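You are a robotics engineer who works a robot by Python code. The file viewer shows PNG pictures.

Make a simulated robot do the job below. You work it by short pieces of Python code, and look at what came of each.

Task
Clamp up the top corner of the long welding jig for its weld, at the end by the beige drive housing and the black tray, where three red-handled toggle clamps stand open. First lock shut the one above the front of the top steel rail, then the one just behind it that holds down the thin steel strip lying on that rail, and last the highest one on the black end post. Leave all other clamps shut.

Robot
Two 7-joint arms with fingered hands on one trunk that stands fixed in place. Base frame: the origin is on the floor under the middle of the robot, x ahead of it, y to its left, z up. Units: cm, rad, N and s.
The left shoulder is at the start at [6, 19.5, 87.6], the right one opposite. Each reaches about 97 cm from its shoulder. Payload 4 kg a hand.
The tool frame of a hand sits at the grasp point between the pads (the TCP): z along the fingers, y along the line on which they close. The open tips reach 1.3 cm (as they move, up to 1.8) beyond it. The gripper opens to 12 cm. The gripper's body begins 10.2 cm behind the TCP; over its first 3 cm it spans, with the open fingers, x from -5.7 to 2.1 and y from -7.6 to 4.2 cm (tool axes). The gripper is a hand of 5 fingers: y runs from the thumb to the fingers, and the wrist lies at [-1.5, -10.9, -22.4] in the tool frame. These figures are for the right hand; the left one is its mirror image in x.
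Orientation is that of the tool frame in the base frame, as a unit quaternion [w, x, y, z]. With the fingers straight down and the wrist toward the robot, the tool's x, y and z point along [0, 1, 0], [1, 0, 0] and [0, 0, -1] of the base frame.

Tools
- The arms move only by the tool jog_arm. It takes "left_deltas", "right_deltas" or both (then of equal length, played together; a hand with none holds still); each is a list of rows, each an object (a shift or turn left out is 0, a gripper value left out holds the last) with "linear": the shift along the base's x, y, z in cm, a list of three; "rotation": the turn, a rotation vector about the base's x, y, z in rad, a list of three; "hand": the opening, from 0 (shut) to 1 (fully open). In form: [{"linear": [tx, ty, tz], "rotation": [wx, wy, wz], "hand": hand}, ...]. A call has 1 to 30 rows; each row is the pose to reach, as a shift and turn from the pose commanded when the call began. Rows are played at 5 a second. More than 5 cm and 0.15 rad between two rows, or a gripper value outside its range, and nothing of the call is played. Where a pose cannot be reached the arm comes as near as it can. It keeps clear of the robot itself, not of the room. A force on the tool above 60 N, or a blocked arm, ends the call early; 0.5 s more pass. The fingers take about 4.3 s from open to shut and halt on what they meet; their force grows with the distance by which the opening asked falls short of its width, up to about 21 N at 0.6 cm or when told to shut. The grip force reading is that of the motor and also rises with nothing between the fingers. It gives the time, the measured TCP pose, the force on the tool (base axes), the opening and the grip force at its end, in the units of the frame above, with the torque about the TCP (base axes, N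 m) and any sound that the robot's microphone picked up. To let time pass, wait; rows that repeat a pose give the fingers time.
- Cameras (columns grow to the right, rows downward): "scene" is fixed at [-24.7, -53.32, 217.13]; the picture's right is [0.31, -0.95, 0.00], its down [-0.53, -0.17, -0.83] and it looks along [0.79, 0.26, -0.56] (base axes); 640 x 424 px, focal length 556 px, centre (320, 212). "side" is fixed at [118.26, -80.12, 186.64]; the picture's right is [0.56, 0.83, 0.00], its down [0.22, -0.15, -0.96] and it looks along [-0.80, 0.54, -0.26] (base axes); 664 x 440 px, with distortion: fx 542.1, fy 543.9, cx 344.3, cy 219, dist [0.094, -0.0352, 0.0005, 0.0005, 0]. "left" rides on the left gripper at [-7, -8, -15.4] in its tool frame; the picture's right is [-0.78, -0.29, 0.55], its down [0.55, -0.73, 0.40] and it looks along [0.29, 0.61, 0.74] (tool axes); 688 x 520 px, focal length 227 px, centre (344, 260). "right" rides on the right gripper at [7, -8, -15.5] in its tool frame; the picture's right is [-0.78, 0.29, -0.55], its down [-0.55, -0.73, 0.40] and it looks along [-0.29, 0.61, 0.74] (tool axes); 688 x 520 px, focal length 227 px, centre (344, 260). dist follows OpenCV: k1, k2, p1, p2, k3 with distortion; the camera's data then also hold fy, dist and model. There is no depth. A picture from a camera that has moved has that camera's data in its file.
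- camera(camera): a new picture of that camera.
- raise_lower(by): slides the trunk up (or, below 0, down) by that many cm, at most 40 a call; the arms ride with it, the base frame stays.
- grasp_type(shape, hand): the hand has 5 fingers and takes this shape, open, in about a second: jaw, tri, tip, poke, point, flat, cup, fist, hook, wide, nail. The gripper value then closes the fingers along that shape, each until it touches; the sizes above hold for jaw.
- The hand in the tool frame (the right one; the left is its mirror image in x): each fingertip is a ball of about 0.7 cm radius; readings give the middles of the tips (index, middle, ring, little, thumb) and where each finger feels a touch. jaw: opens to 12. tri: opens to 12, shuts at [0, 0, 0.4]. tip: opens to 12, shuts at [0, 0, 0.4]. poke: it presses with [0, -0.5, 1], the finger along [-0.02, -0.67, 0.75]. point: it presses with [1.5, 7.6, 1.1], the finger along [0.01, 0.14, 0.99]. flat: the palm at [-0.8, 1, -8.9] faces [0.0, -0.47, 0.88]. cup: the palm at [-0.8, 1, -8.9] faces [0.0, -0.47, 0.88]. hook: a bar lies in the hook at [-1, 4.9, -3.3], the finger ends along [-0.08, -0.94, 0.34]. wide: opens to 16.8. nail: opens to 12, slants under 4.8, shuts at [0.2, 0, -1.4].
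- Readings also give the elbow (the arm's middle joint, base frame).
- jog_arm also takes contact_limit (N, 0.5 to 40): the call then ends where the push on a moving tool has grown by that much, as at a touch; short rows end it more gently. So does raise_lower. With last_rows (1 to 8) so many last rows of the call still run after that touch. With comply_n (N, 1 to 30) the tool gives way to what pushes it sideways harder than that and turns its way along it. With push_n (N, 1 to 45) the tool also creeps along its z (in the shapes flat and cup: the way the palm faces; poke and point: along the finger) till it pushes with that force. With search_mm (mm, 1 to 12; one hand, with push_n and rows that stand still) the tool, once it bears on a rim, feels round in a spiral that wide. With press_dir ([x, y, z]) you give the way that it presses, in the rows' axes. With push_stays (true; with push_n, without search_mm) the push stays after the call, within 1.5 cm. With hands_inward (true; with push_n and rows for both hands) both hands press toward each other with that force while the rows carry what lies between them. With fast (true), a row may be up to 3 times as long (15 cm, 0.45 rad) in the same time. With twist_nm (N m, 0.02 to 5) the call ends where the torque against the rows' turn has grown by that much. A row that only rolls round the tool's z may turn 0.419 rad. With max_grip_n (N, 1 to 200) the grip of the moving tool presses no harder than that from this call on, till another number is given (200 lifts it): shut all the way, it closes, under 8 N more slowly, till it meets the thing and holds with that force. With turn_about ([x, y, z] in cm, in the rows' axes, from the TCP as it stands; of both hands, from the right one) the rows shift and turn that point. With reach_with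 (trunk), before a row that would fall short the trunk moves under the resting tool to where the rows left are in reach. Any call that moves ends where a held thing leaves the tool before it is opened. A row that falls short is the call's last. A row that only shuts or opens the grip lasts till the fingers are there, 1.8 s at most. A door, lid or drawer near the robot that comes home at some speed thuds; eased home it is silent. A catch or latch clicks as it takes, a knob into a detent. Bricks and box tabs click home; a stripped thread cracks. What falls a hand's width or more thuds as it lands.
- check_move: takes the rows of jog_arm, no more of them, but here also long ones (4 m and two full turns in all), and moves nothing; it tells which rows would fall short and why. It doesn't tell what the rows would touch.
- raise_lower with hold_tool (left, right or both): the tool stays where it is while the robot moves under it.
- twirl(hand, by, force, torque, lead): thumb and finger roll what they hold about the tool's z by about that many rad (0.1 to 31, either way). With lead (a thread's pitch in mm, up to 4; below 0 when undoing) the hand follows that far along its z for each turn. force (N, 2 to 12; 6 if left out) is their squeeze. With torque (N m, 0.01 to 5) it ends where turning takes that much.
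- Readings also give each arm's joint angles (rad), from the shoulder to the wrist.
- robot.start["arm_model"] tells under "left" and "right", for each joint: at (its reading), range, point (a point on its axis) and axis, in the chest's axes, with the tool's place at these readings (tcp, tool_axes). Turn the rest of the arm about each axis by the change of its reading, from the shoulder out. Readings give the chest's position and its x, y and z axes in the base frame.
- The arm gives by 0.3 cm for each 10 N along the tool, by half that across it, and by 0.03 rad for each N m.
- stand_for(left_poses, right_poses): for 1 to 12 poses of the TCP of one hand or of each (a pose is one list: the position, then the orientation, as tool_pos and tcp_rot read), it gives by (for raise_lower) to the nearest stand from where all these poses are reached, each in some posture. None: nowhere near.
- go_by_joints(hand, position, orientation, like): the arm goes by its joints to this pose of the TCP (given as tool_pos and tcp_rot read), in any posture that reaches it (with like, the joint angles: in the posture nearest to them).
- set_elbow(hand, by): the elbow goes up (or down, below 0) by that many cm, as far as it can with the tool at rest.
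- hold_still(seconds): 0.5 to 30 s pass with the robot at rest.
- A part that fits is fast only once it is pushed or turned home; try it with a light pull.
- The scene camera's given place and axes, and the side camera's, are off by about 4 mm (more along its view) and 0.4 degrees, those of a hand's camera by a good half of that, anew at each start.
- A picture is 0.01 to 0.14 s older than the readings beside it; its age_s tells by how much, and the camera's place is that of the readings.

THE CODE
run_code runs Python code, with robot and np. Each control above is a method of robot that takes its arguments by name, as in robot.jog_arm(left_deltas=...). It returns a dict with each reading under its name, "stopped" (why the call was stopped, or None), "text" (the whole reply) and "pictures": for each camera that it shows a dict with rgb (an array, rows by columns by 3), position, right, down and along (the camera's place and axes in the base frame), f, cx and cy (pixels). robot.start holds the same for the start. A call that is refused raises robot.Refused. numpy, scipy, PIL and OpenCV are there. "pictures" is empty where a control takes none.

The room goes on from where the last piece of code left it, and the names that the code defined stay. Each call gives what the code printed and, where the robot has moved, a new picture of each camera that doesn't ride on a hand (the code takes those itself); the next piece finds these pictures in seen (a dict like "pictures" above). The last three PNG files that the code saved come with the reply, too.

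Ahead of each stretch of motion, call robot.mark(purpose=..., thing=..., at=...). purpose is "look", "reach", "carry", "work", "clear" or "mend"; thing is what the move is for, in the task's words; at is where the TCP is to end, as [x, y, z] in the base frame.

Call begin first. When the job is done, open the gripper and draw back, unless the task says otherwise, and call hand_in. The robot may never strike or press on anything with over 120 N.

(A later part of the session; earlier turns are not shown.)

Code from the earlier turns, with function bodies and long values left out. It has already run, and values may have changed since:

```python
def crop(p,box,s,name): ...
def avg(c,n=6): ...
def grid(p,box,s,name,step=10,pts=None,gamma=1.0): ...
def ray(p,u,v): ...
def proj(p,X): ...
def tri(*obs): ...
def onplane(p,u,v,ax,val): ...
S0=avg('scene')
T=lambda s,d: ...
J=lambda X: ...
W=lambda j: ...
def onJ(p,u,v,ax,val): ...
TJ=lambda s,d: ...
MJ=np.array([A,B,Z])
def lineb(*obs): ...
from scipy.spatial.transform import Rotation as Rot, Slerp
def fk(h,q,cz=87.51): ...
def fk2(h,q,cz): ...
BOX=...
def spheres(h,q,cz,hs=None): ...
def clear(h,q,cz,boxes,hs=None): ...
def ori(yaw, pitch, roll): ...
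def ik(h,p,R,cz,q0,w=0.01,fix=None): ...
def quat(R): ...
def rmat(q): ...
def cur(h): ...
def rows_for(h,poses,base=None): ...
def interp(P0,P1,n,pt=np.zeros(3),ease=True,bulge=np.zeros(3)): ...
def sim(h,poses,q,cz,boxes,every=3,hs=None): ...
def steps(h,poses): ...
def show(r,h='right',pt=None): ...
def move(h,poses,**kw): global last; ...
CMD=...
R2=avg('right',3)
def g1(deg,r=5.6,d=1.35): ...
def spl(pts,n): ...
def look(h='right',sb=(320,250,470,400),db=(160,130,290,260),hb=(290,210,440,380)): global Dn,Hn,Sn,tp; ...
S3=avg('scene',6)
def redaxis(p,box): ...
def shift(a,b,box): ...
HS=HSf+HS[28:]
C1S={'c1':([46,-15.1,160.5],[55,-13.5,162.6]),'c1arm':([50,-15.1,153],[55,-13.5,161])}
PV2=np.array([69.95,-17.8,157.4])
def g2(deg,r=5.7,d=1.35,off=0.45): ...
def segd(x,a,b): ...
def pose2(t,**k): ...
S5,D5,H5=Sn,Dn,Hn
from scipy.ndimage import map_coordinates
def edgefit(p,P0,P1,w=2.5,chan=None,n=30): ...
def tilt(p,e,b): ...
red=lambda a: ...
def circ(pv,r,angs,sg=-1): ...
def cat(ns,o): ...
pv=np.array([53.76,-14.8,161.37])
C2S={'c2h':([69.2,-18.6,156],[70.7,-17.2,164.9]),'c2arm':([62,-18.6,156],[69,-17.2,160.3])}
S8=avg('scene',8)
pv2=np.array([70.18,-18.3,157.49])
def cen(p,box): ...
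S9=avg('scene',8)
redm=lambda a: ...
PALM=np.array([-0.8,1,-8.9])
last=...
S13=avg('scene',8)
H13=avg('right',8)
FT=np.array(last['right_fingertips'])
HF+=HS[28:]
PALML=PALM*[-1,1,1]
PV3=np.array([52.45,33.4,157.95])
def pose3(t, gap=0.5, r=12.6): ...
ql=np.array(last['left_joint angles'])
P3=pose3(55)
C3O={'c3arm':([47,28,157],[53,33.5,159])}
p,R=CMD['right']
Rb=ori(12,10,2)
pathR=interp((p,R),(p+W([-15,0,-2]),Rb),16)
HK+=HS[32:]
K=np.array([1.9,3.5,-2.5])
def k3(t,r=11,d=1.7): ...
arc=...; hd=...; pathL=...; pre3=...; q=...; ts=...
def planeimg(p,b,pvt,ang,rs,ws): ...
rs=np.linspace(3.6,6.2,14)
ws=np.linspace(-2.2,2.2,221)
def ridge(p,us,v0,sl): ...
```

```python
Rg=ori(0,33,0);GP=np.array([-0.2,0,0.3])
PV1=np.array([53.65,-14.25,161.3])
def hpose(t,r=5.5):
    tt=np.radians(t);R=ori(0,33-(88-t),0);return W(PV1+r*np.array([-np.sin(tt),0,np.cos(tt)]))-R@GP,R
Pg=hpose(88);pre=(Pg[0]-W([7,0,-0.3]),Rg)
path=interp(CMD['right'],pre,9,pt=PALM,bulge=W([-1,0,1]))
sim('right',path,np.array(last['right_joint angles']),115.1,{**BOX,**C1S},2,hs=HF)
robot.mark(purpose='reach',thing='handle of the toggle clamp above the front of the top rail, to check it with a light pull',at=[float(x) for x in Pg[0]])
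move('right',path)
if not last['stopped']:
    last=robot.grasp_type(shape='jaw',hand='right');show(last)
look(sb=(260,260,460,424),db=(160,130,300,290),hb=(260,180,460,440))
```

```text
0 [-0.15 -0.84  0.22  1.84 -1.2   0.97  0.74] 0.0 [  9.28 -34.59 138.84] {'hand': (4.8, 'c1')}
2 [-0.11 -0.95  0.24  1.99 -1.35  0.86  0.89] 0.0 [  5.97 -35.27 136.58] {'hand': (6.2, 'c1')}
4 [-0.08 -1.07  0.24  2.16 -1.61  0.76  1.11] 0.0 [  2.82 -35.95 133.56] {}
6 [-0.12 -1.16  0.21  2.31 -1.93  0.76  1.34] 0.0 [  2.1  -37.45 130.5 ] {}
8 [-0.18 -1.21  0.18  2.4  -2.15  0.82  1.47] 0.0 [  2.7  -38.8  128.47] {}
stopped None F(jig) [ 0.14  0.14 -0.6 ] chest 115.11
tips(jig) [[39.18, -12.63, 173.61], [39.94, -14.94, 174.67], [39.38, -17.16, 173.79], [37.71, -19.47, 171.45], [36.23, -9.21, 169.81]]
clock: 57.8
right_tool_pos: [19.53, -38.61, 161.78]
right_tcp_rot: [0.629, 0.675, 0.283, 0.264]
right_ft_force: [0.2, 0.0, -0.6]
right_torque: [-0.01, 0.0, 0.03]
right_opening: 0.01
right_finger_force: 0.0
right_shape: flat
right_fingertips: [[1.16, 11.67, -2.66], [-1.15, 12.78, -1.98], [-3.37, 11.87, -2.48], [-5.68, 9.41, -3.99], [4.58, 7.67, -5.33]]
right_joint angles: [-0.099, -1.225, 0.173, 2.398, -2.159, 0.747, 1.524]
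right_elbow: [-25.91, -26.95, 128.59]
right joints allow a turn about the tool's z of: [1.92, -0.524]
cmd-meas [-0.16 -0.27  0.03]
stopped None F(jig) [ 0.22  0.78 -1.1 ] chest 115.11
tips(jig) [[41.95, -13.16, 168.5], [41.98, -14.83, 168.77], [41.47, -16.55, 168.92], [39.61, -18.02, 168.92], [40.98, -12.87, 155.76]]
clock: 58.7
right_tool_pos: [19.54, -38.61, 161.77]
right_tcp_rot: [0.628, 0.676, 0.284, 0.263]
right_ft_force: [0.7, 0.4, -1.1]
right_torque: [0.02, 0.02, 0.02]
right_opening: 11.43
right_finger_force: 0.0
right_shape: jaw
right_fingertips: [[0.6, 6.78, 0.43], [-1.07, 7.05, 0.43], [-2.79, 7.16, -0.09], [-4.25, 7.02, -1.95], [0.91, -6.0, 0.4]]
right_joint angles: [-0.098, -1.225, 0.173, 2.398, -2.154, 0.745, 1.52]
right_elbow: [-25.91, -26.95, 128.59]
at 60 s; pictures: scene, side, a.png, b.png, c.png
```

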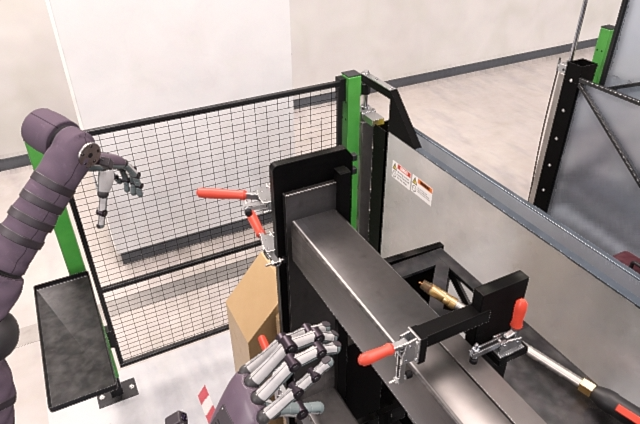

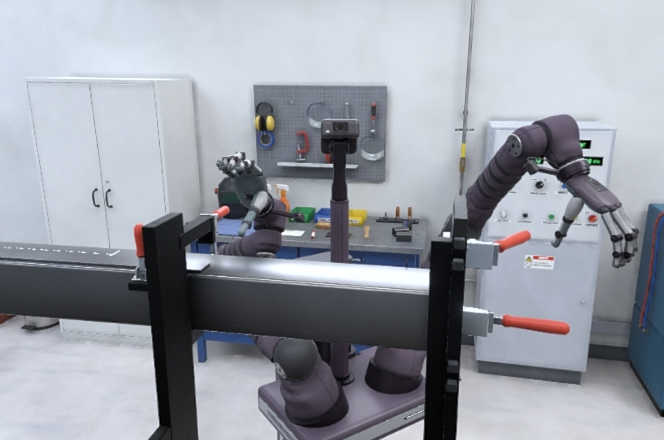

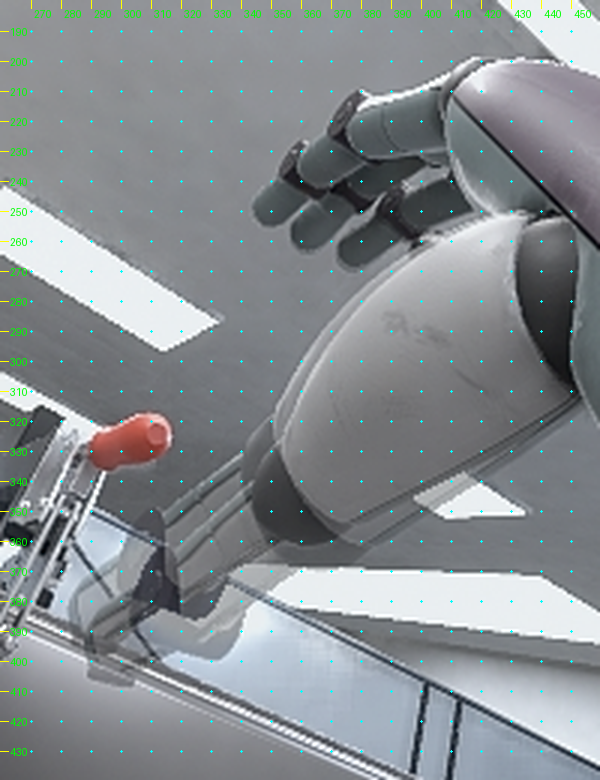

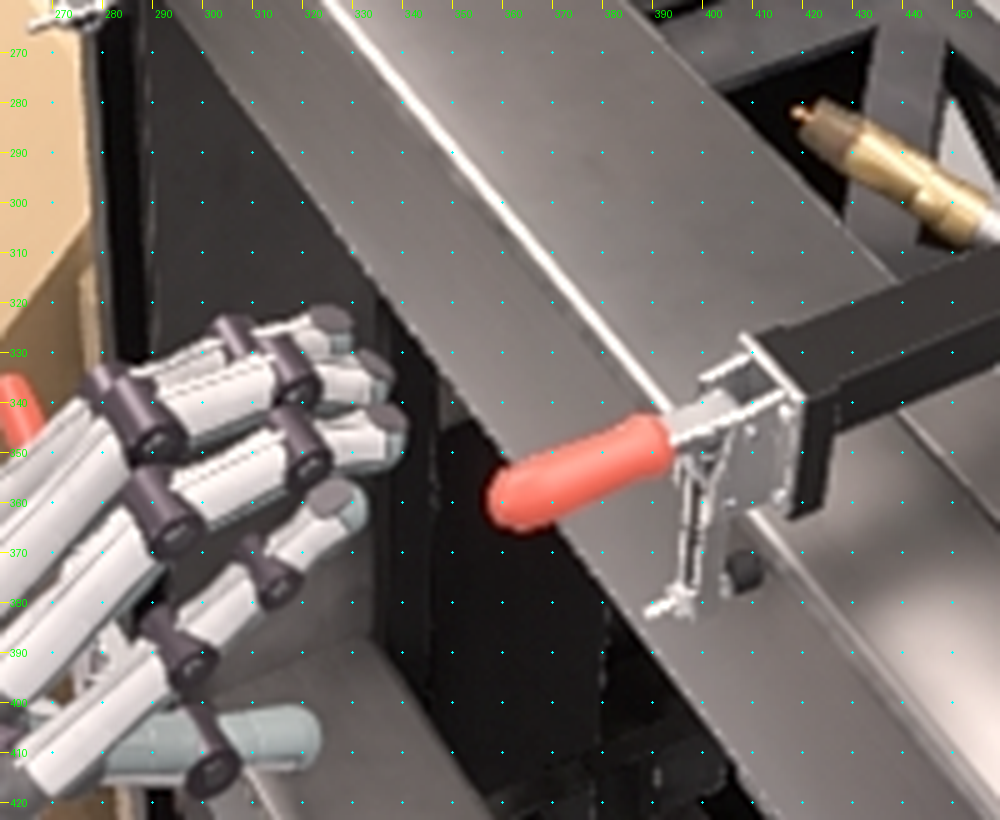

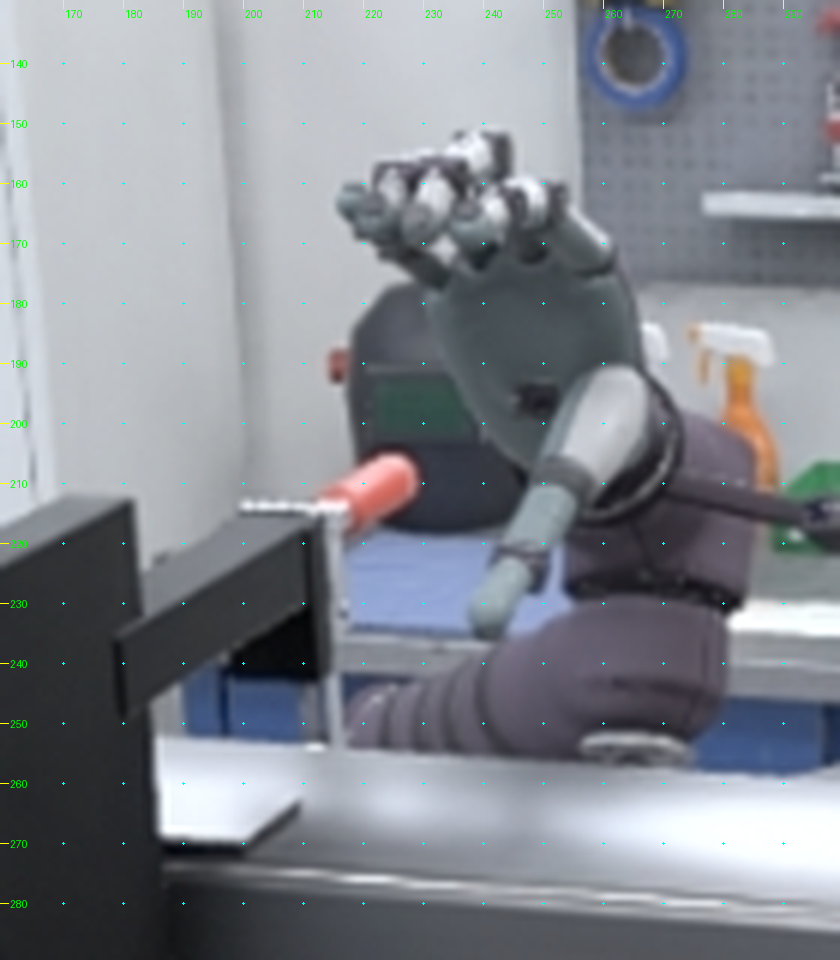

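```python
S14=avg('scene',8);D14=avg('side',8)
g=planeimg(S14,-14.8,pv,np.radians(178),rs,ws);m=np.clip(g/(0.8*np.percentile(g,80)),0,1);c=(m*ws).sum(1)/m.sum(1);k=np.polyfit(rs,c,1);print('c1 now',round(178+np.degrees(k[0]),1),round(178+np.degrees(c.mean()/rs.mean()),1))
def move(h,poses,hand=None,**kw):
    global last
    rows=rows_for(h,poses)
    if hand is not None:
        for r_,g_ in zip(rows,np.broadcast_to(hand,len(rows))): r_['hand']=float(g_)
    last=robot.jog_arm(**{h+'_deltas':rows},**kw)
    CMD[h]=poses[-1] if not last['stopped'] else cur(h)
    show(last,h); print('cmd-meas',J(CMD[h][0]-cur(h)[0]))
    return last
CMD['right']=cur('right')
path=interp(CMD['right'],Pg,12)
move('right',path+[Pg],hand=list(np.linspace(.93,.4,12))+[0])
look(sb=(300,280,460,424),db=(170,160,280,270),hb=(280,240,420,380))
```

```text
c1 now 178.8 177.4
stopped None F(jig) [-0.06  1.06 -0.5 ] chest 115.05
tips(jig) [[48.33, -13.72, 162.35], [48.18, -15.38, 162.23], [47.76, -16.88, 161.69], [46.31, -18.37, 162.05], [47.87, -14.21, 160.08]]
clock: 69.4
right_tool_pos: [24.0, -43.61, 161.5]
right_tcp_rot: [0.628, 0.675, 0.284, 0.263]
right_ft_force: [0.7, 0.8, -0.5]
right_torque: [-0.09, 0.0, -0.01]
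right_opening: 0.56
right_finger_force: 20.9
right_shape: jaw
right_fingertips: [[0.48, 0.89, 0.56], [-1.18, 0.76, 0.41], [-2.68, 0.19, 0.03], [-4.17, 0.44, -1.45], [-0.01, -1.4, 0.26]]
right_touch: [[0.2, 0.48, 0.35], [-0.85, 0.52, 0.78], -, -, [-0.1, -0.9, 0.28]]
right_joint angles: [-0.208, -1.103, -0.019, 2.356, -2.412, 0.775, 1.623]
right_elbow: [-23.02, -31.68, 130.86]
right joints allow a turn about the tool's z of: [1.745, -2.793]
cmd-meas [0.14 0.15 0.01]
at 69 s; pictures: scene, side, a.png, b.png, c.png
```

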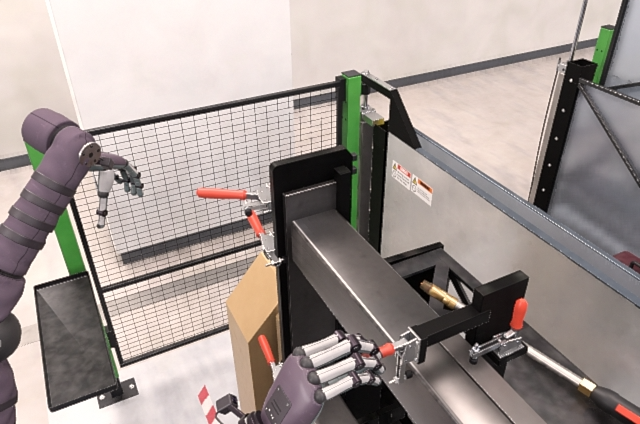

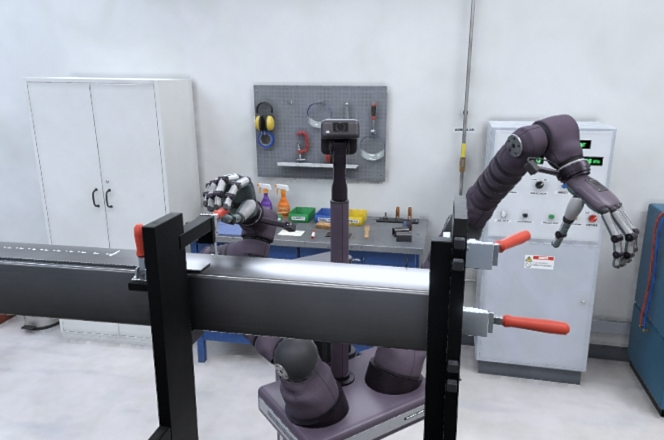

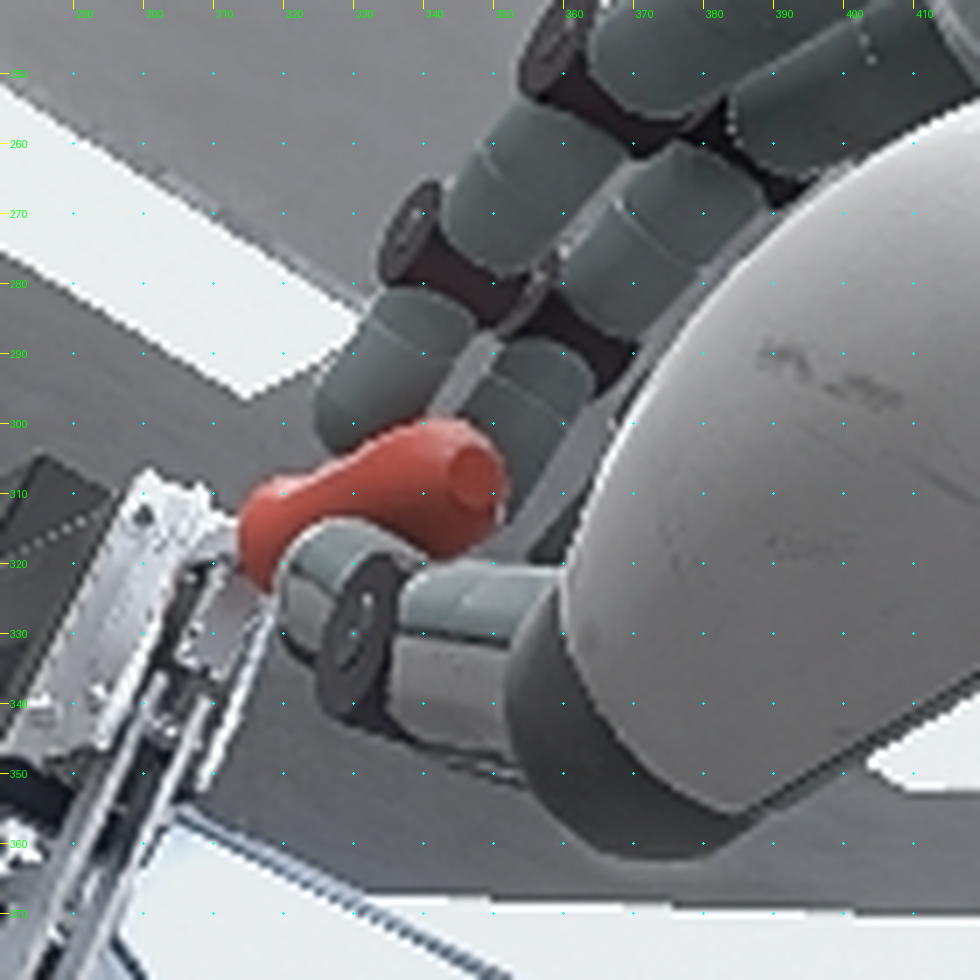

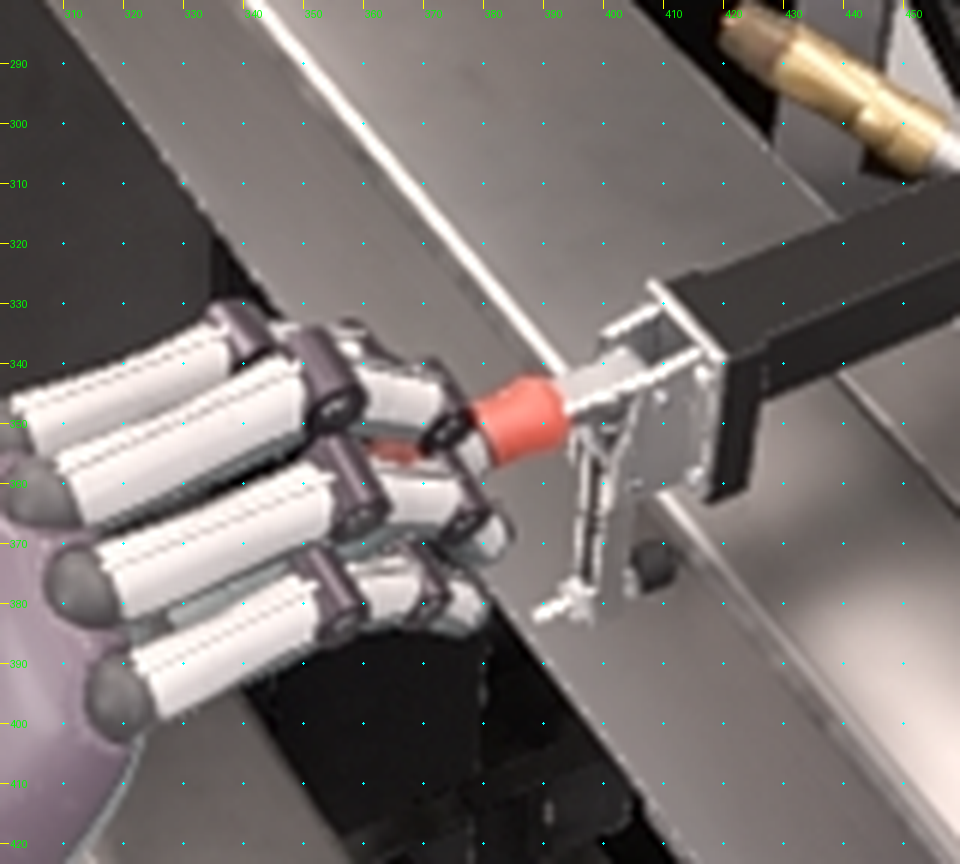

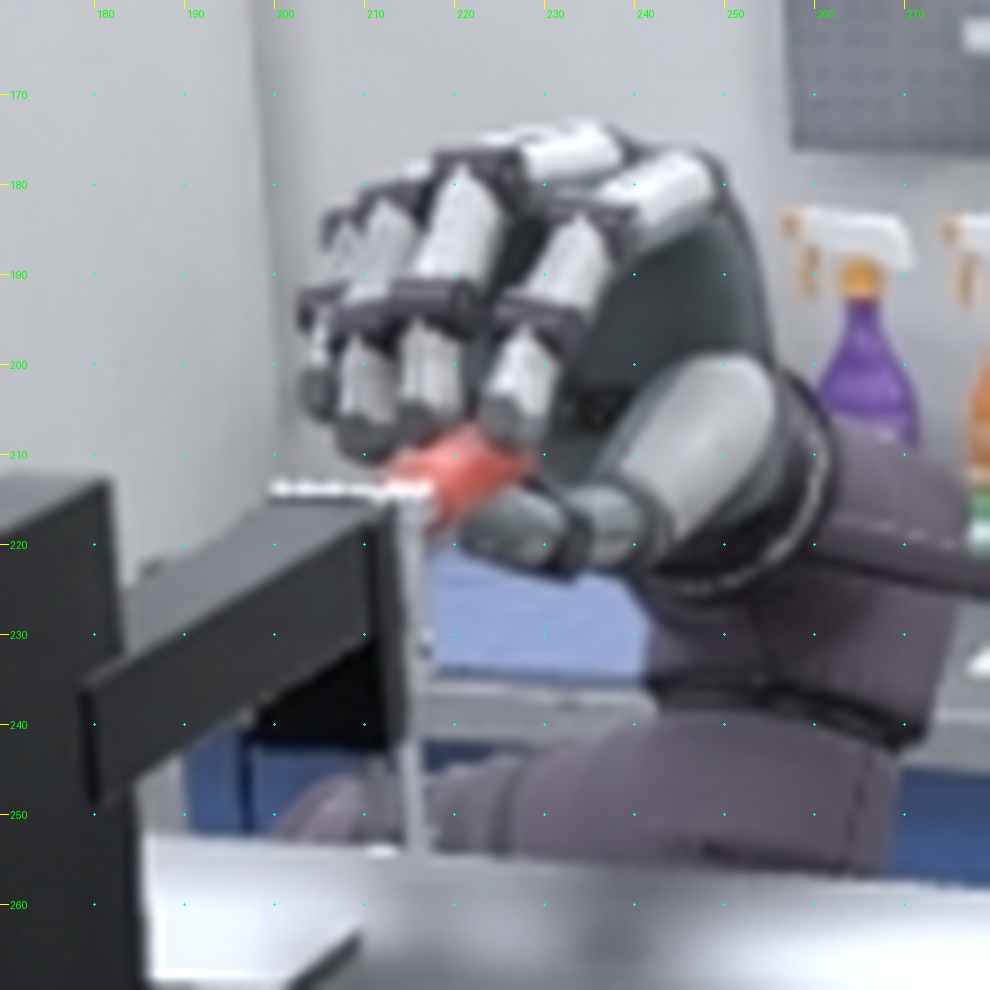

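```python
Sg=Sn
robot.mark(purpose='work',thing='toggle clamp above the front of the top rail: check with a light pull',at=[float(x) for x in hpose(78)[0]])
move('right',[hpose(t) for t in np.linspace(86,76,6)],contact_limit=10)
look(sb=(345,315,435,395),db=(170,160,280,270),hb=(280,240,420,380))
print(shift(Sg,Sn,(386,339,404,351)))
```

```text
stopped stopped in row 5 (right hand): the force on the tool changed by as much as was asked; the commanded pose now lies on the row's line, as far along as the tool got F(jig) [ 0.84 -0.71 -6.7 ] chest 115.14
tips(jig) [[48.24, -13.42, 162.24], [48.2, -15.19, 162.22], [47.76, -16.78, 161.87], [46.34, -18.27, 162.35], [47.76, -14.09, 160.08]]
clock: 70.8
right_tool_pos: [24.06, -43.53, 161.7]
right_tcp_rot: [0.595, 0.705, 0.293, 0.251]
right_ft_force: [0.1, -1.1, -6.7]
right_torque: [-0.06, -0.03, -0.05]
right_opening: 0.47
right_finger_force: 21.0
right_shape: jaw
right_fingertips: [[0.68, 0.62, 0.45], [-1.09, 0.6, 0.41], [-2.68, 0.19, 0.03], [-4.17, 0.44, -1.45], [0.0, -1.59, 0.33]]
right_touch: [[0.24, 0.26, 0.41], [-0.71, 0.26, 0.79], -, -, [0.05, -1.22, 0.21]]
right_joint angles: [-0.112, -1.084, 0.052, 2.307, -2.203, 0.735, 1.532]
right_elbow: [-23.22, -29.06, 132.72]
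right joints allow a turn about the tool's z of: [1.92, -0.524]
stopped in row 5 (right hand): the force on the tool changed by as much as was asked; the commanded pose now lies on the row's line, as far along as the tool got
cmd-meas [0. 0. 0.]
(0.999, array([-0.01, -0.  ]))
at 71 s; pictures: scene, side, a.png, b.png, c.png
```

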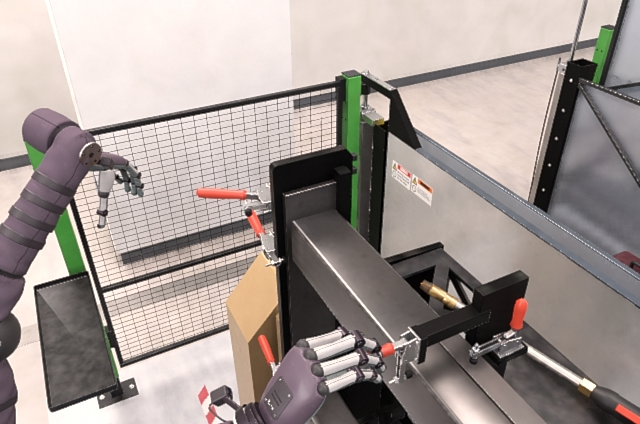

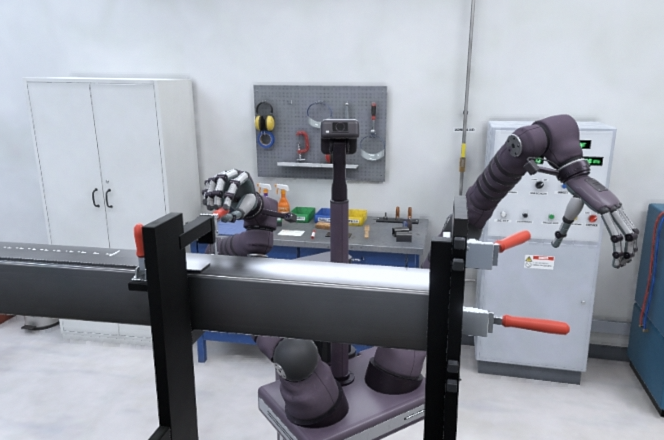

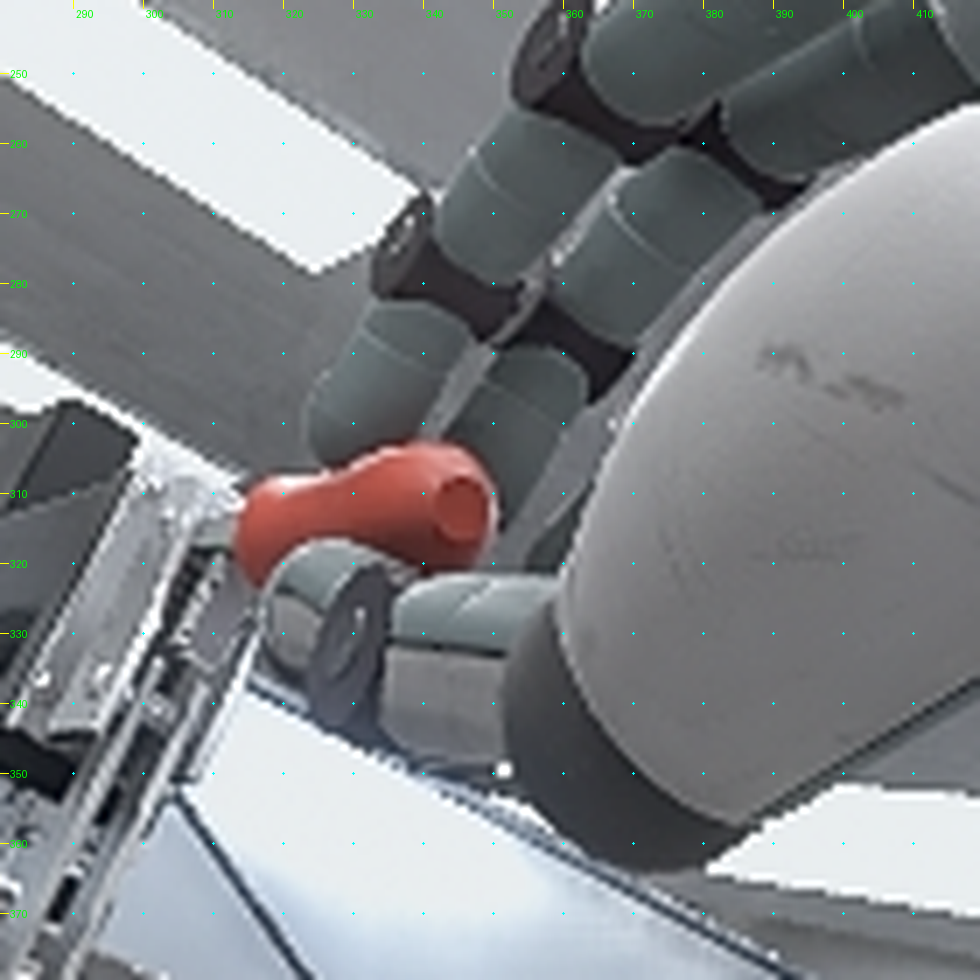

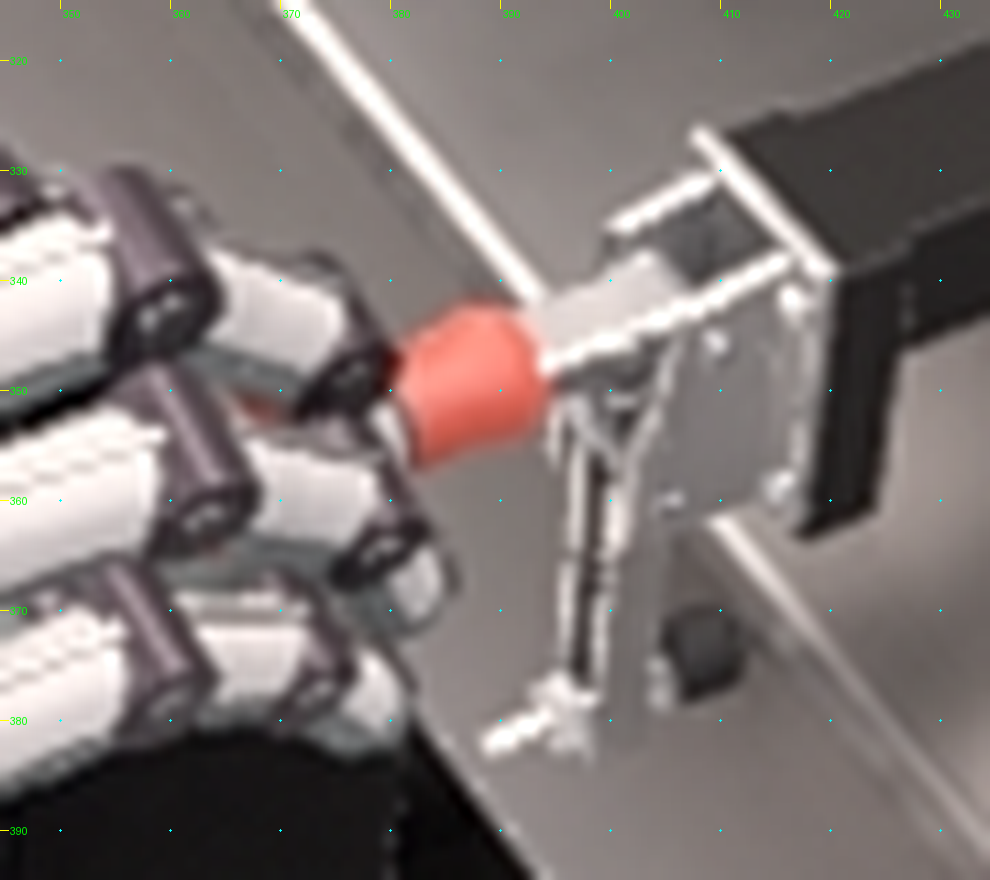

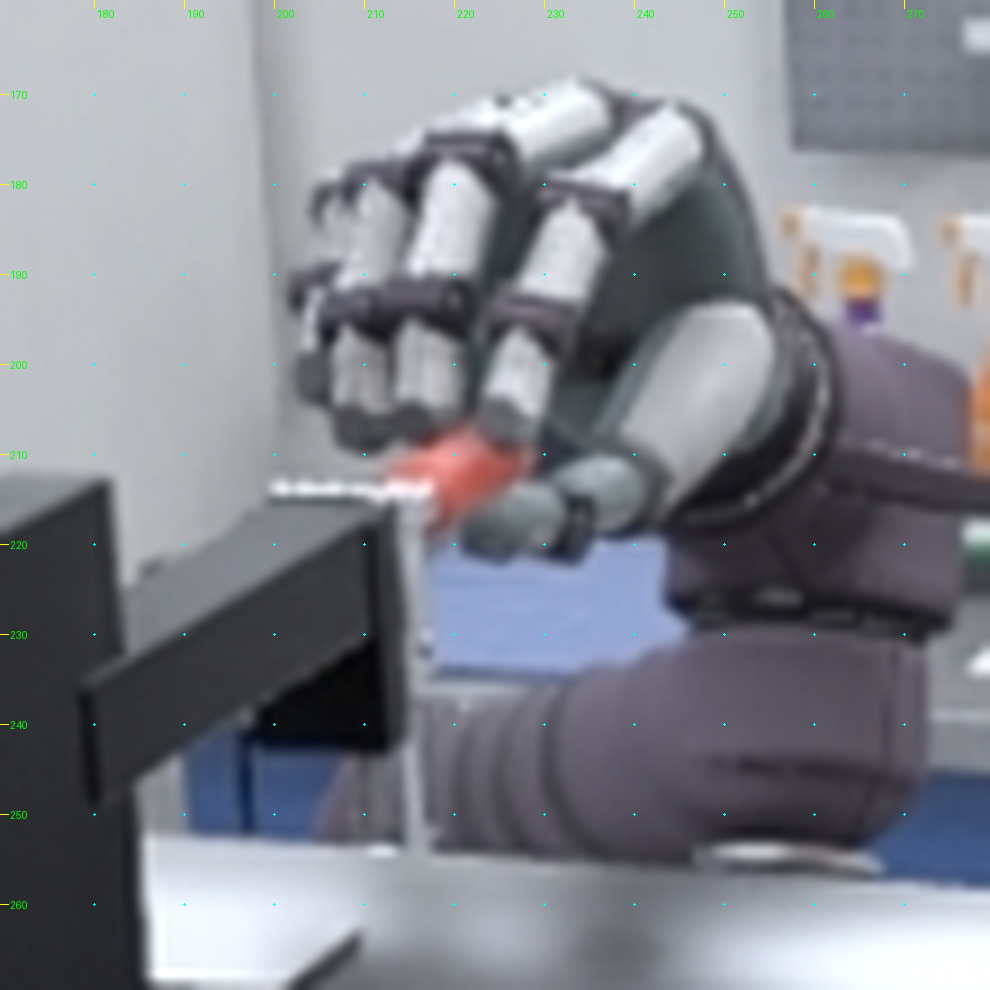

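```python
CMD['right']=hpose(82.6);print(J(CMD['right'][0]-cur('right')[0]),Rot.from_matrix(CMD['right'][1]@cur('right')[1].T).magnitude())
def jawS(op):
    h=op/2+.7;S=[]
    for i,(x,z) in enumerate([(0.6,.5),(-1.1,.5),(-2.7,0),(-4.25,-1.6)]):
        t=np.array([x,h,z]);mcp=np.array([[1.3,-0.9,-2.9,-4.8][i],3.4 if i<3 else 2.5,-7.4 if i<3 else -7.8]);dip=t+[0,1.4,-1.5];pip=np.array([(x+mcp[0])/2,h+3,z-4])
        for c in [t,(t+dip)/2,dip,(dip+pip)/2,pip,(pip+mcp)/2,mcp]:S.append((c,.75))
    for c,rr in [([0,-h,.35],.75),([0.3,-h-1.2,-2],.9),([0.8,-h-1.3,-5],1.1),([1.5,-3,-8],1.5)]:S.append((np.array(c),rr))
    return S+HS[32:]
HJ=jawS(3.4)
R2g=ori(38,-14,80);print('z',J(R2g[:,2]),'y',J(R2g[:,1]),'x',J(R2g[:,0]))
TH=np.array([0,-2.4,.35]);IX=np.array([0.6,2.4,.5])
print('index - thumb',J(R2g@(IX-TH)))
def th2(t,d=1.35,r=5.9):
    tt=np.radians(t);return PV2+r*np.array([np.cos(tt),0,np.sin(tt)])-d*np.array([np.sin(tt),0,-np.cos(tt)])+[0,0.3,0]
e0=[0,30,0];x0=J(hpose(88)[0]+ori(*e0)@TH);print(x0)
way=[[*x0,*e0],[43.8,-15.2,160.5,3,27,4],[43.5,-20,165,15,12,27],[54,-24,167.5,28,-5,56],[65.5,-22.5,165,37,-13,77],[*th2(90,2.2),38,-14,80]]
pts=spl(way,24);path=[(W(x[:3])-ori(*x[3:])@TH,ori(*x[3:])) for x in pts]
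print(steps('right',path))
q=sim('right',path,np.array(last['right_joint angles']),115.1,{**BOX,**C1S,**C2S},1,hs=HJ)
op=[(W(th2(t))-R2g@TH,R2g) for t in (90,80,70,60)];cl=[(W(g2(t))-R2g@IX,R2g) for t in (58,70,80,90,98)]
sim('right',op+cl,q,115.1,{**BOX,**C1S},1,hs=HJ)
for (p,R),t in zip(op+cl,(90,80,70,60,60,70,80,90,90)):
    u=np.array([np.cos(np.radians(t)),0,np.sin(np.radians(t))]);ds=[segd(MJ@(p+R@c),PV2,PV2+6.8*u)-rr-.68 for c,rr in HJ];print(t,np.array([min(ds[7*i:7*i+7]) for i in range(5)]))
```

```text
[0.2  0.05 0.36] 0.005311431449894329
z [ 0.22  0.93 -0.29] y [ 0.97 -0.24 -0.01] x [0.08 0.28 0.96]
index - thumb [ 4.74 -0.83  0.47]
[ 47.9  -14.05 159.09]
(np.float64(2.430715903129966), 0.1442608047811211)
0 [-0.14 -1.11  0.05  2.34 -2.25  0.74  1.55] 0.0 [  3.93 -37.85 131.52] {'hand': (0.4, 'c1')}
1 [-0.12 -1.14  0.08  2.33 -2.18  0.72  1.52] 0.0 [  2.98 -37.63 131.04] {'hand': (0.3, 'c1')}
2 [-0.11 -1.16  0.11  2.31 -2.07  0.68  1.47] 0.0 [  2.18 -37.44 130.6 ] {'hand': (0.9, 'c1')}
3 [-0.1  -1.17  0.13  2.26 -1.92  0.65  1.39] 0.0 [  1.78 -37.38 130.3 ] {'hand': (1.7, 'c1')}
4 [-0.13 -1.16  0.15  2.18 -1.72  0.66  1.27] 0.0 [  2.47 -37.82 130.21] {'hand': (2.5, 'c1')}
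5 [-0.2  -1.14  0.17  2.08 -1.52  0.72  1.15] 0.0 [  4.44 -38.71 130.41] {'hand': (3.3, 'c1')}
6 [-0.27 -1.09  0.18  1.95 -1.36  0.81  1.06] 0.0 [  6.88 -39.41 131.  ] {'hand': (4.2, 'c1')}
7 [-0.33 -1.04  0.17  1.81 -1.24  0.9   1.  ] 0.0 [  9.28 -39.67 131.96] {'hand': (5.2, 'c1')}
8 [-0.38 -0.98  0.15  1.68 -1.15  0.99  0.97] 0.0 [ 11.5  -39.54 133.14] {'hand': (6.1, 'c1')}
9 [-0.43 -0.92  0.12  1.55 -1.08  1.06  0.95] 0.0 [ 13.6  -39.12 134.4 ] {'hand': (7.0, 'c1')}
10 [-0.47 -0.86  0.09  1.43 -1.03  1.12  0.94] 0.0 [ 15.65 -38.47 135.68] {}
11 [-0.52 -0.8   0.04  1.3  -0.99  1.18  0.93] 0.0 [ 17.71 -37.64 136.92] {}
12 [-0.57 -0.74 -0.02  1.18 -0.95  1.23  0.92] 0.0 [ 19.79 -36.62 138.09] {}
13 [-0.64 -0.68 -0.08  1.06 -0.93  1.28  0.92] 0.0 [ 21.9  -35.44 139.14] {}
14 [-0.72 -0.62 -0.15  0.93 -0.91  1.33  0.91] 0.0 [ 24.03 -34.1  140.08] {}
15 [-0.81 -0.56 -0.24  0.81 -0.89  1.38  0.91] 0.0 [ 26.18 -32.56 140.9 ] {}
16 [-0.93 -0.51 -0.33  0.67 -0.9   1.43  0.9 ] 0.01 [ 28.33 -30.79 141.62] {'hand': (7.3, 'c2h')}
17 [-1.09 -0.46 -0.43  0.54 -0.94  1.49  0.9 ] 0.01 [ 30.43 -28.74 142.25] {'hand': (5.9, 'c2h')}
18 [-1.29 -0.42 -0.47  0.41 -1.08  1.55  0.9 ] 0.04 [ 32.35 -26.64 142.68] {'hand': (4.9, 'c2h')}
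19 [-1.42 -0.43 -0.45  0.39 -1.21  1.57  0.92] 0.05 [ 33.54 -25.86 142.5 ] {'hand': (3.9, 'c2h')}
20 [-1.4  -0.48 -0.47  0.49 -1.18  1.54  0.99] 0.01 [ 34.06 -27.04 141.45] {'hand': (2.9, 'c2h'), 'wrist': (7.7, 'rail'), 'fore': (7.4, 'rail')}
21 [-1.35 -0.53 -0.46  0.62 -1.15  1.49  1.06] 0.01 [ 34.32 -28.66 140.15] {'hand': (1.9, 'c2h'), 'wrist': (7.3, 'rail'), 'fore': (6.6, 'rail')}
22 [-1.33 -0.57 -0.46  0.73 -1.14  1.45  1.13] 0.0 [ 34.43 -29.81 139.15] {'hand': (1.0, 'c2h'), 'wrist': (6.9, 'rail'), 'fore': (6.0, 'rail')}
23 [-1.31 -0.6  -0.46  0.83 -1.14  1.41  1.18] 0.0 [ 34.48 -30.66 138.38] {'hand': (0.7, 'c2h'), 'wrist': (6.5, 'rail'), 'fore': (5.6, 'rail')}
0 [-1.35 -0.58 -0.5   0.77 -1.15  1.42  1.15] 0.0 [ 34.99 -29.75 138.81] {'hand': (1.5, 'post'), 'wrist': (6.5, 'rail'), 'fore': (5.0, 'rail')}
1 [-1.43 -0.54 -0.55  0.66 -1.17  1.44  1.1 ] 0.0 [ 35.68 -28.06 139.65] {'hand': (1.5, 'post'), 'wrist': (6.6, 'rail'), 'fore': (4.4, 'rail')}
2 [-1.55 -0.51 -0.6   0.54 -1.21  1.46  1.04] 0.01 [ 36.39 -26.01 140.56] {'hand': (1.5, 'post'), 'wrist': (6.6, 'rail'), 'fore': (3.7, 'rail')}
3 [-1.71 -0.48 -0.59  0.4  -1.37  1.51  0.98] 0.11 [ 37.19 -23.66 141.35] {'hand': (1.5, 'post'), 'wrist': (6.3, 'rail'), 'fore': (2.6, 'rail')}
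4 [-1.45 -0.73 -0.39  0.97 -1.37  1.45  1.26] 0.01 [ 37.71 -31.53 134.76] {'hand': (0.6, 'post'), 'wrist': (4.2, 'rail'), 'wrist6': (7.0, 'rail'), 'fore': (2.4, 'rail')}
5 [-1.43 -0.72 -0.37  0.97 -1.36  1.46  1.27] 0.0 [ 37.29 -31.48 135.23] {'hand': (0.6, 'post'), 'wrist': (5.0, 'rail'), 'fore': (3.4, 'rail')}
6 [-1.42 -0.71 -0.35  0.98 -1.36  1.48  1.28] 0.0 [ 36.93 -31.64 135.4 ] {'hand': (0.3, 'bar'), 'wrist': (5.5, 'rail'), 'fore': (4.2, 'rail')}
7 [-1.4  -0.71 -0.33  1.   -1.36  1.48  1.3 ] 0.0 [ 36.57 -31.99 135.36] {'hand': (0.2, 'bar'), 'wrist': (5.8, 'rail'), 'fore': (5.0, 'rail')}
8 [-1.38 -0.72 -0.31  1.03 -1.35  1.49  1.32] 0.0 [ 36.28 -32.38 135.19] {'hand': (0.2, 'bar'), 'wrist': (5.9, 'rail'), 'fore': (5.7, 'rail')}
90 [ 2.01  1.98  2.15  3.18 -0.05]
80 [ 1.88  2.11  2.47  3.51 -0.05]
70 [ 1.78  2.09  2.67  3.79 -0.05]
60 [ 1.76  1.97  2.74  3.97 -0.05]
60 [0.18 0.81 1.45 2.59 1.22]
70 [-0.01  0.35  0.8   2.02  1.78]
80 [-0.01  0.07  0.34  1.69  2.05]
90 [-0.01 -0.22 -0.07  1.49  2.2 ]
90 [-0.72 -1.02 -0.47  1.46  2.96]
at 71 s; pictures: none, as the robot has not moved
```

```python
OP=2.5;HJ=jawS(OP);Y2=(37,-9,80)
R2g=ori(*Y2);TH=np.array([0,-OP/2-.7,.35]);IX=np.array([0.6,OP/2+.7,.5]);print('index - thumb',J(R2g@(IX-TH)))
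x0=J(hpose(88)[0]+ori(*e0)@TH)
way=[[*x0,*e0],[43.8,-14.8,160.3,2,28,3],[43.5,-20,164.5,15,14,27],[54,-24,165.8,28,-1,56],[66,-22.3,164.2,36,-8,77],[*th2(90,1.95),*Y2]]
pts=spl(way,24);path=[(W(x[:3])-ori(*x[3:])@TH,ori(*x[3:])) for x in pts]
print(steps('right',path))
q=sim('right',path,np.array(last['right_joint angles']),115.1,{**BOX,**C1S,**C2S},2,hs=HJ)
print([round(float(min(segd(MJ@(p+R@c),PV2,PV2+[0,0,6.8])-rr-.68 for c,rr in HJ)),1) for p,R in path[-7:]])
op=[(W(th2(t))-R2g@TH,R2g) for t in (90,80,70,60)];cl=[(W(g2(t,off=.3))-R2g@IX,R2g) for t in (58,70,80,90,98)]
sim('right',op+cl,q,115.1,{**BOX,**C1S},1,hs=HJ)
print(robot.check_move(right_deltas=rows_for('right',path+op[1::2]+cl[::2]))['text'].split('\n')[0])
```

```text
index - thumb [ 3.82 -0.72  0.71]
(np.float64(2.455622714319362), 0.14909227814790316)
0 [-0.14 -1.11  0.05  2.35 -2.27  0.75  1.56] 0.0 [  3.91 -37.83 131.54] {'hand': (0.1, 'c1')}
2 [-0.11 -1.16  0.11  2.33 -2.12  0.71  1.5 ] 0.0 [  2.14 -37.48 130.48] {'hand': (0.8, 'c1')}
4 [-0.13 -1.18  0.15  2.23 -1.79  0.66  1.33] 0.0 [  2.02 -37.84 129.7 ] {'hand': (2.5, 'c1')}
6 [-0.26 -1.13  0.17  2.01 -1.41  0.77  1.1 ] 0.0 [  6.2  -39.69 129.95] {'hand': (4.1, 'c1')}
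8 [-0.39 -1.04  0.14  1.77 -1.18  0.93  1.01] 0.0 [ 10.9  -40.39 131.41] {'hand': (5.8, 'c1')}
10 [-0.49 -0.95  0.07  1.56 -1.06  1.04  0.98] 0.0 [ 14.83 -40.02 133.2 ] {'hand': (7.5, 'c1')}
12 [-0.58 -0.86 -0.03  1.37 -0.98  1.12  0.98] 0.0 [ 18.55 -39.1  134.9 ] {}
14 [-0.69 -0.77 -0.15  1.19 -0.93  1.18  0.99] 0.0 [ 22.32 -37.69 136.39] {'hand': (7.2, 'rail')}
16 [-0.83 -0.69 -0.28  1.02 -0.89  1.23  1.  ] 0.0 [ 25.98 -35.84 137.64] {'hand': (5.9, 'rail')}
18 [-0.96 -0.63 -0.4   0.89 -0.87  1.27  1.03] 0.0 [ 29.   -33.93 138.47] {'hand': (4.6, 'c2h'), 'wrist': (6.4, 'rail')}
20 [-1.04 -0.61 -0.48  0.86 -0.86  1.26  1.07] 0.0 [ 30.52 -32.96 138.68] {'hand': (2.7, 'c2h'), 'wrist': (5.7, 'rail'), 'fore': (7.8, 'rail')}
22 [-1.04 -0.61 -0.51  0.94 -0.85  1.2   1.13] 0.0 [ 30.58 -33.13 138.47] {'hand': (0.6, 'c2h'), 'wrist': (5.3, 'rail'), 'fore': (6.8, 'rail')}
23 [-1.02 -0.62 -0.52  0.99 -0.85  1.17  1.16] 0.0 [ 30.41 -33.3  138.39] {'hand': (0.3, 'c2h'), 'wrist': (5.1, 'rail'), 'fore': (6.6, 'rail')}
[6.1, 4.9, 3.8, 2.8, 1.9, 1.0, 0.5]
0 [-1.05 -0.61 -0.54  0.96 -0.85  1.17  1.15] 0.0 [ 30.91 -32.89 138.53] {'hand': (1.5, 'post'), 'wrist': (5.1, 'rail'), 'fore': (6.1, 'rail')}
1 [-1.11 -0.58 -0.58  0.9  -0.86  1.19  1.12] 0.0 [ 31.88 -31.95 138.89] {'hand': (1.5, 'post'), 'wrist': (5.2, 'rail'), 'fore': (5.5, 'rail')}
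2 [-1.17 -0.57 -0.62  0.84 -0.87  1.2   1.1 ] 0.0 [ 32.81 -31.08 139.11] {'hand': (1.5, 'post'), 'wrist': (5.2, 'rail'), 'fore': (4.7, 'rail')}
3 [-1.23 -0.56 -0.67  0.79 -0.88  1.21  1.08] 0.0 [ 33.67 -30.35 139.2 ] {'hand': (1.5, 'post'), 'wrist': (4.9, 'rail'), 'wrist6': (7.9, 'rail'), 'fore': (3.7, 'rail')}
4 [-1.06 -0.66 -0.58  1.06 -0.87  1.1   1.17] 0.01 [ 31.24 -34.17 136.99] {'hand': (0.8, 'post'), 'wrist': (2.6, 'rail'), 'wrist6': (5.4, 'rail'), 'fore': (3.6, 'rail')}
5 [-1.04 -0.65 -0.55  1.06 -0.87  1.12  1.18] 0.0 [ 30.8  -34.12 137.32] {'hand': (0.8, 'post'), 'wrist': (3.3, 'rail'), 'wrist6': (6.4, 'rail'), 'fore': (4.7, 'rail')}
6 [-1.01 -0.65 -0.52  1.07 -0.87  1.13  1.19] 0.0 [ 30.29 -34.25 137.46] {'hand': (0.7, 'base2'), 'wrist': (3.8, 'rail'), 'wrist6': (7.1, 'rail'), 'fore': (5.6, 'rail')}
7 [-0.98 -0.66 -0.49  1.09 -0.86  1.13  1.21] 0.0 [ 29.68 -34.55 137.46] {'hand': (0.5, 'bar'), 'wrist': (4.1, 'rail'), 'wrist6': (7.8, 'rail'), 'fore': (6.5, 'rail')}
8 [-0.96 -0.67 -0.47  1.12 -0.86  1.13  1.22] 0.0 [ 29.13 -34.89 137.37] {'hand': (0.4, 'bar'), 'wrist': (4.3, 'rail'), 'fore': (7.2, 'rail')}
every row is in reach
at 71 s; pictures: scene, side
```

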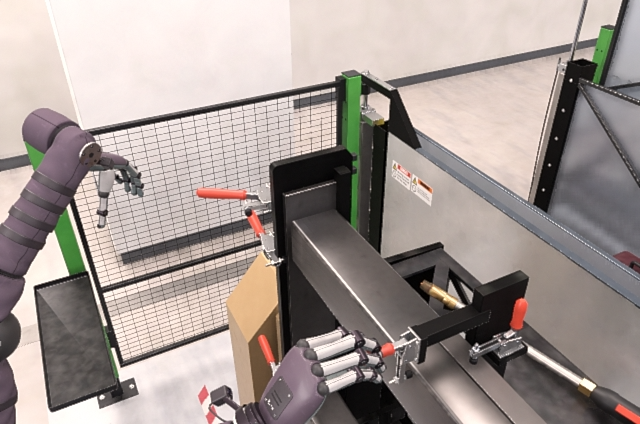

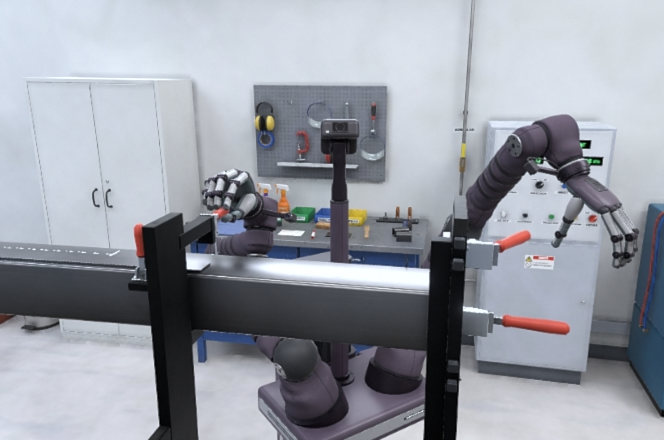

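```python
robot.mark(purpose='clear',thing='toggle clamp above the front of the top rail',at=[float(x) for x in path[3][0]])
P0=(hpose(88)[0],ori(*e0))
move('right',[P0,P0],hand=[.21,.21])
print(last['right_opening'])
if last['right_opening']>2.1 and not last['stopped']:
    robot.mark(purpose='mend',thing='toggle clamp on the thin steel strip: shut it anew, after the first',at=[float(x) for x in path[-1][0]])
    move('right',path[:21])
    print(clear('right',np.array(last['right_joint angles']),last['chest position'][2],{**BOX,**C1S,**C2S},HJ))
look(sb=(420,240,640,424),db=(50,170,210,320),hb=(250,220,450,440))
```

```text
stopped None F(jig) [0.07 0.21 0.4 ] chest 115.13
tips(jig) [[48.34, -13.54, 163.21], [48.35, -15.37, 163.12], [47.86, -17.02, 163.12], [46.51, -18.36, 163.46], [47.83, -14.17, 158.96]]
clock: 71.8
right_tool_pos: [24.0, -43.6, 161.16]
right_tcp_rot: [0.61, 0.693, 0.286, 0.255]
right_ft_force: [0.2, 0.1, 0.4]
right_torque: [-0.01, -0.01, -0.01]
right_opening: 2.64
right_finger_force: 0.1
right_shape: jaw
right_fingertips: [[0.67, 2.11, 0.37], [-1.16, 2.03, 0.4], [-2.82, 1.98, -0.07], [-4.16, 2.15, -1.45], [0.01, -2.17, 0.4]]
right_joint angles: [-0.155, -1.101, 0.017, 2.344, -2.302, 0.756, 1.583]
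right_elbow: [-23.72, -30.54, 131.63]
right joints allow a turn about the tool's z of: [1.92, -0.698]
cmd-meas [0.15 0.14 0.35]
2.64
stopped None F(jig) [-0.14  0.43 -0.6 ] chest 114.98
tips(jig) [[70.55, -22.18, 164.41], [70.52, -22.74, 162.76], [70.34, -23.58, 161.26], [70.28, -25.39, 160.29], [66.51, -21.36, 163.62]]
clock: 77.3
right_tool_pos: [33.09, -63.95, 163.85]
right_tcp_rot: [-0.138, 0.755, 0.225, 0.601]
right_ft_force: [0.2, 0.4, -0.6]
right_torque: [-0.04, -0.01, 0.0]
right_opening: 2.55
right_finger_force: 0.1
right_shape: jaw
right_fingertips: [[0.58, 2.02, 0.53], [-1.16, 2.03, 0.4], [-2.82, 1.98, -0.07], [-4.21, 2.33, -1.55], [0.0, -2.14, 0.42]]
right_joint angles: [-0.946, -0.579, -0.518, 0.857, -0.733, 1.234, 1.037]
right_elbow: [-2.03, -44.06, 139.48]
right joints allow a turn about the tool's z of: [0.349, -1.396]
cmd-meas [0.19 0.12 0.33]
{'hand': (2.7, 'c2h'), 'wrist': (5.6, 'rail'), 'wrist6': (10.3, 'rail'), 'fore': (8.5, 'rail'), 'elbow': (21.0, 'rail')}
at 77 s; pictures: scene, side, a.png, b.png, c.png
```

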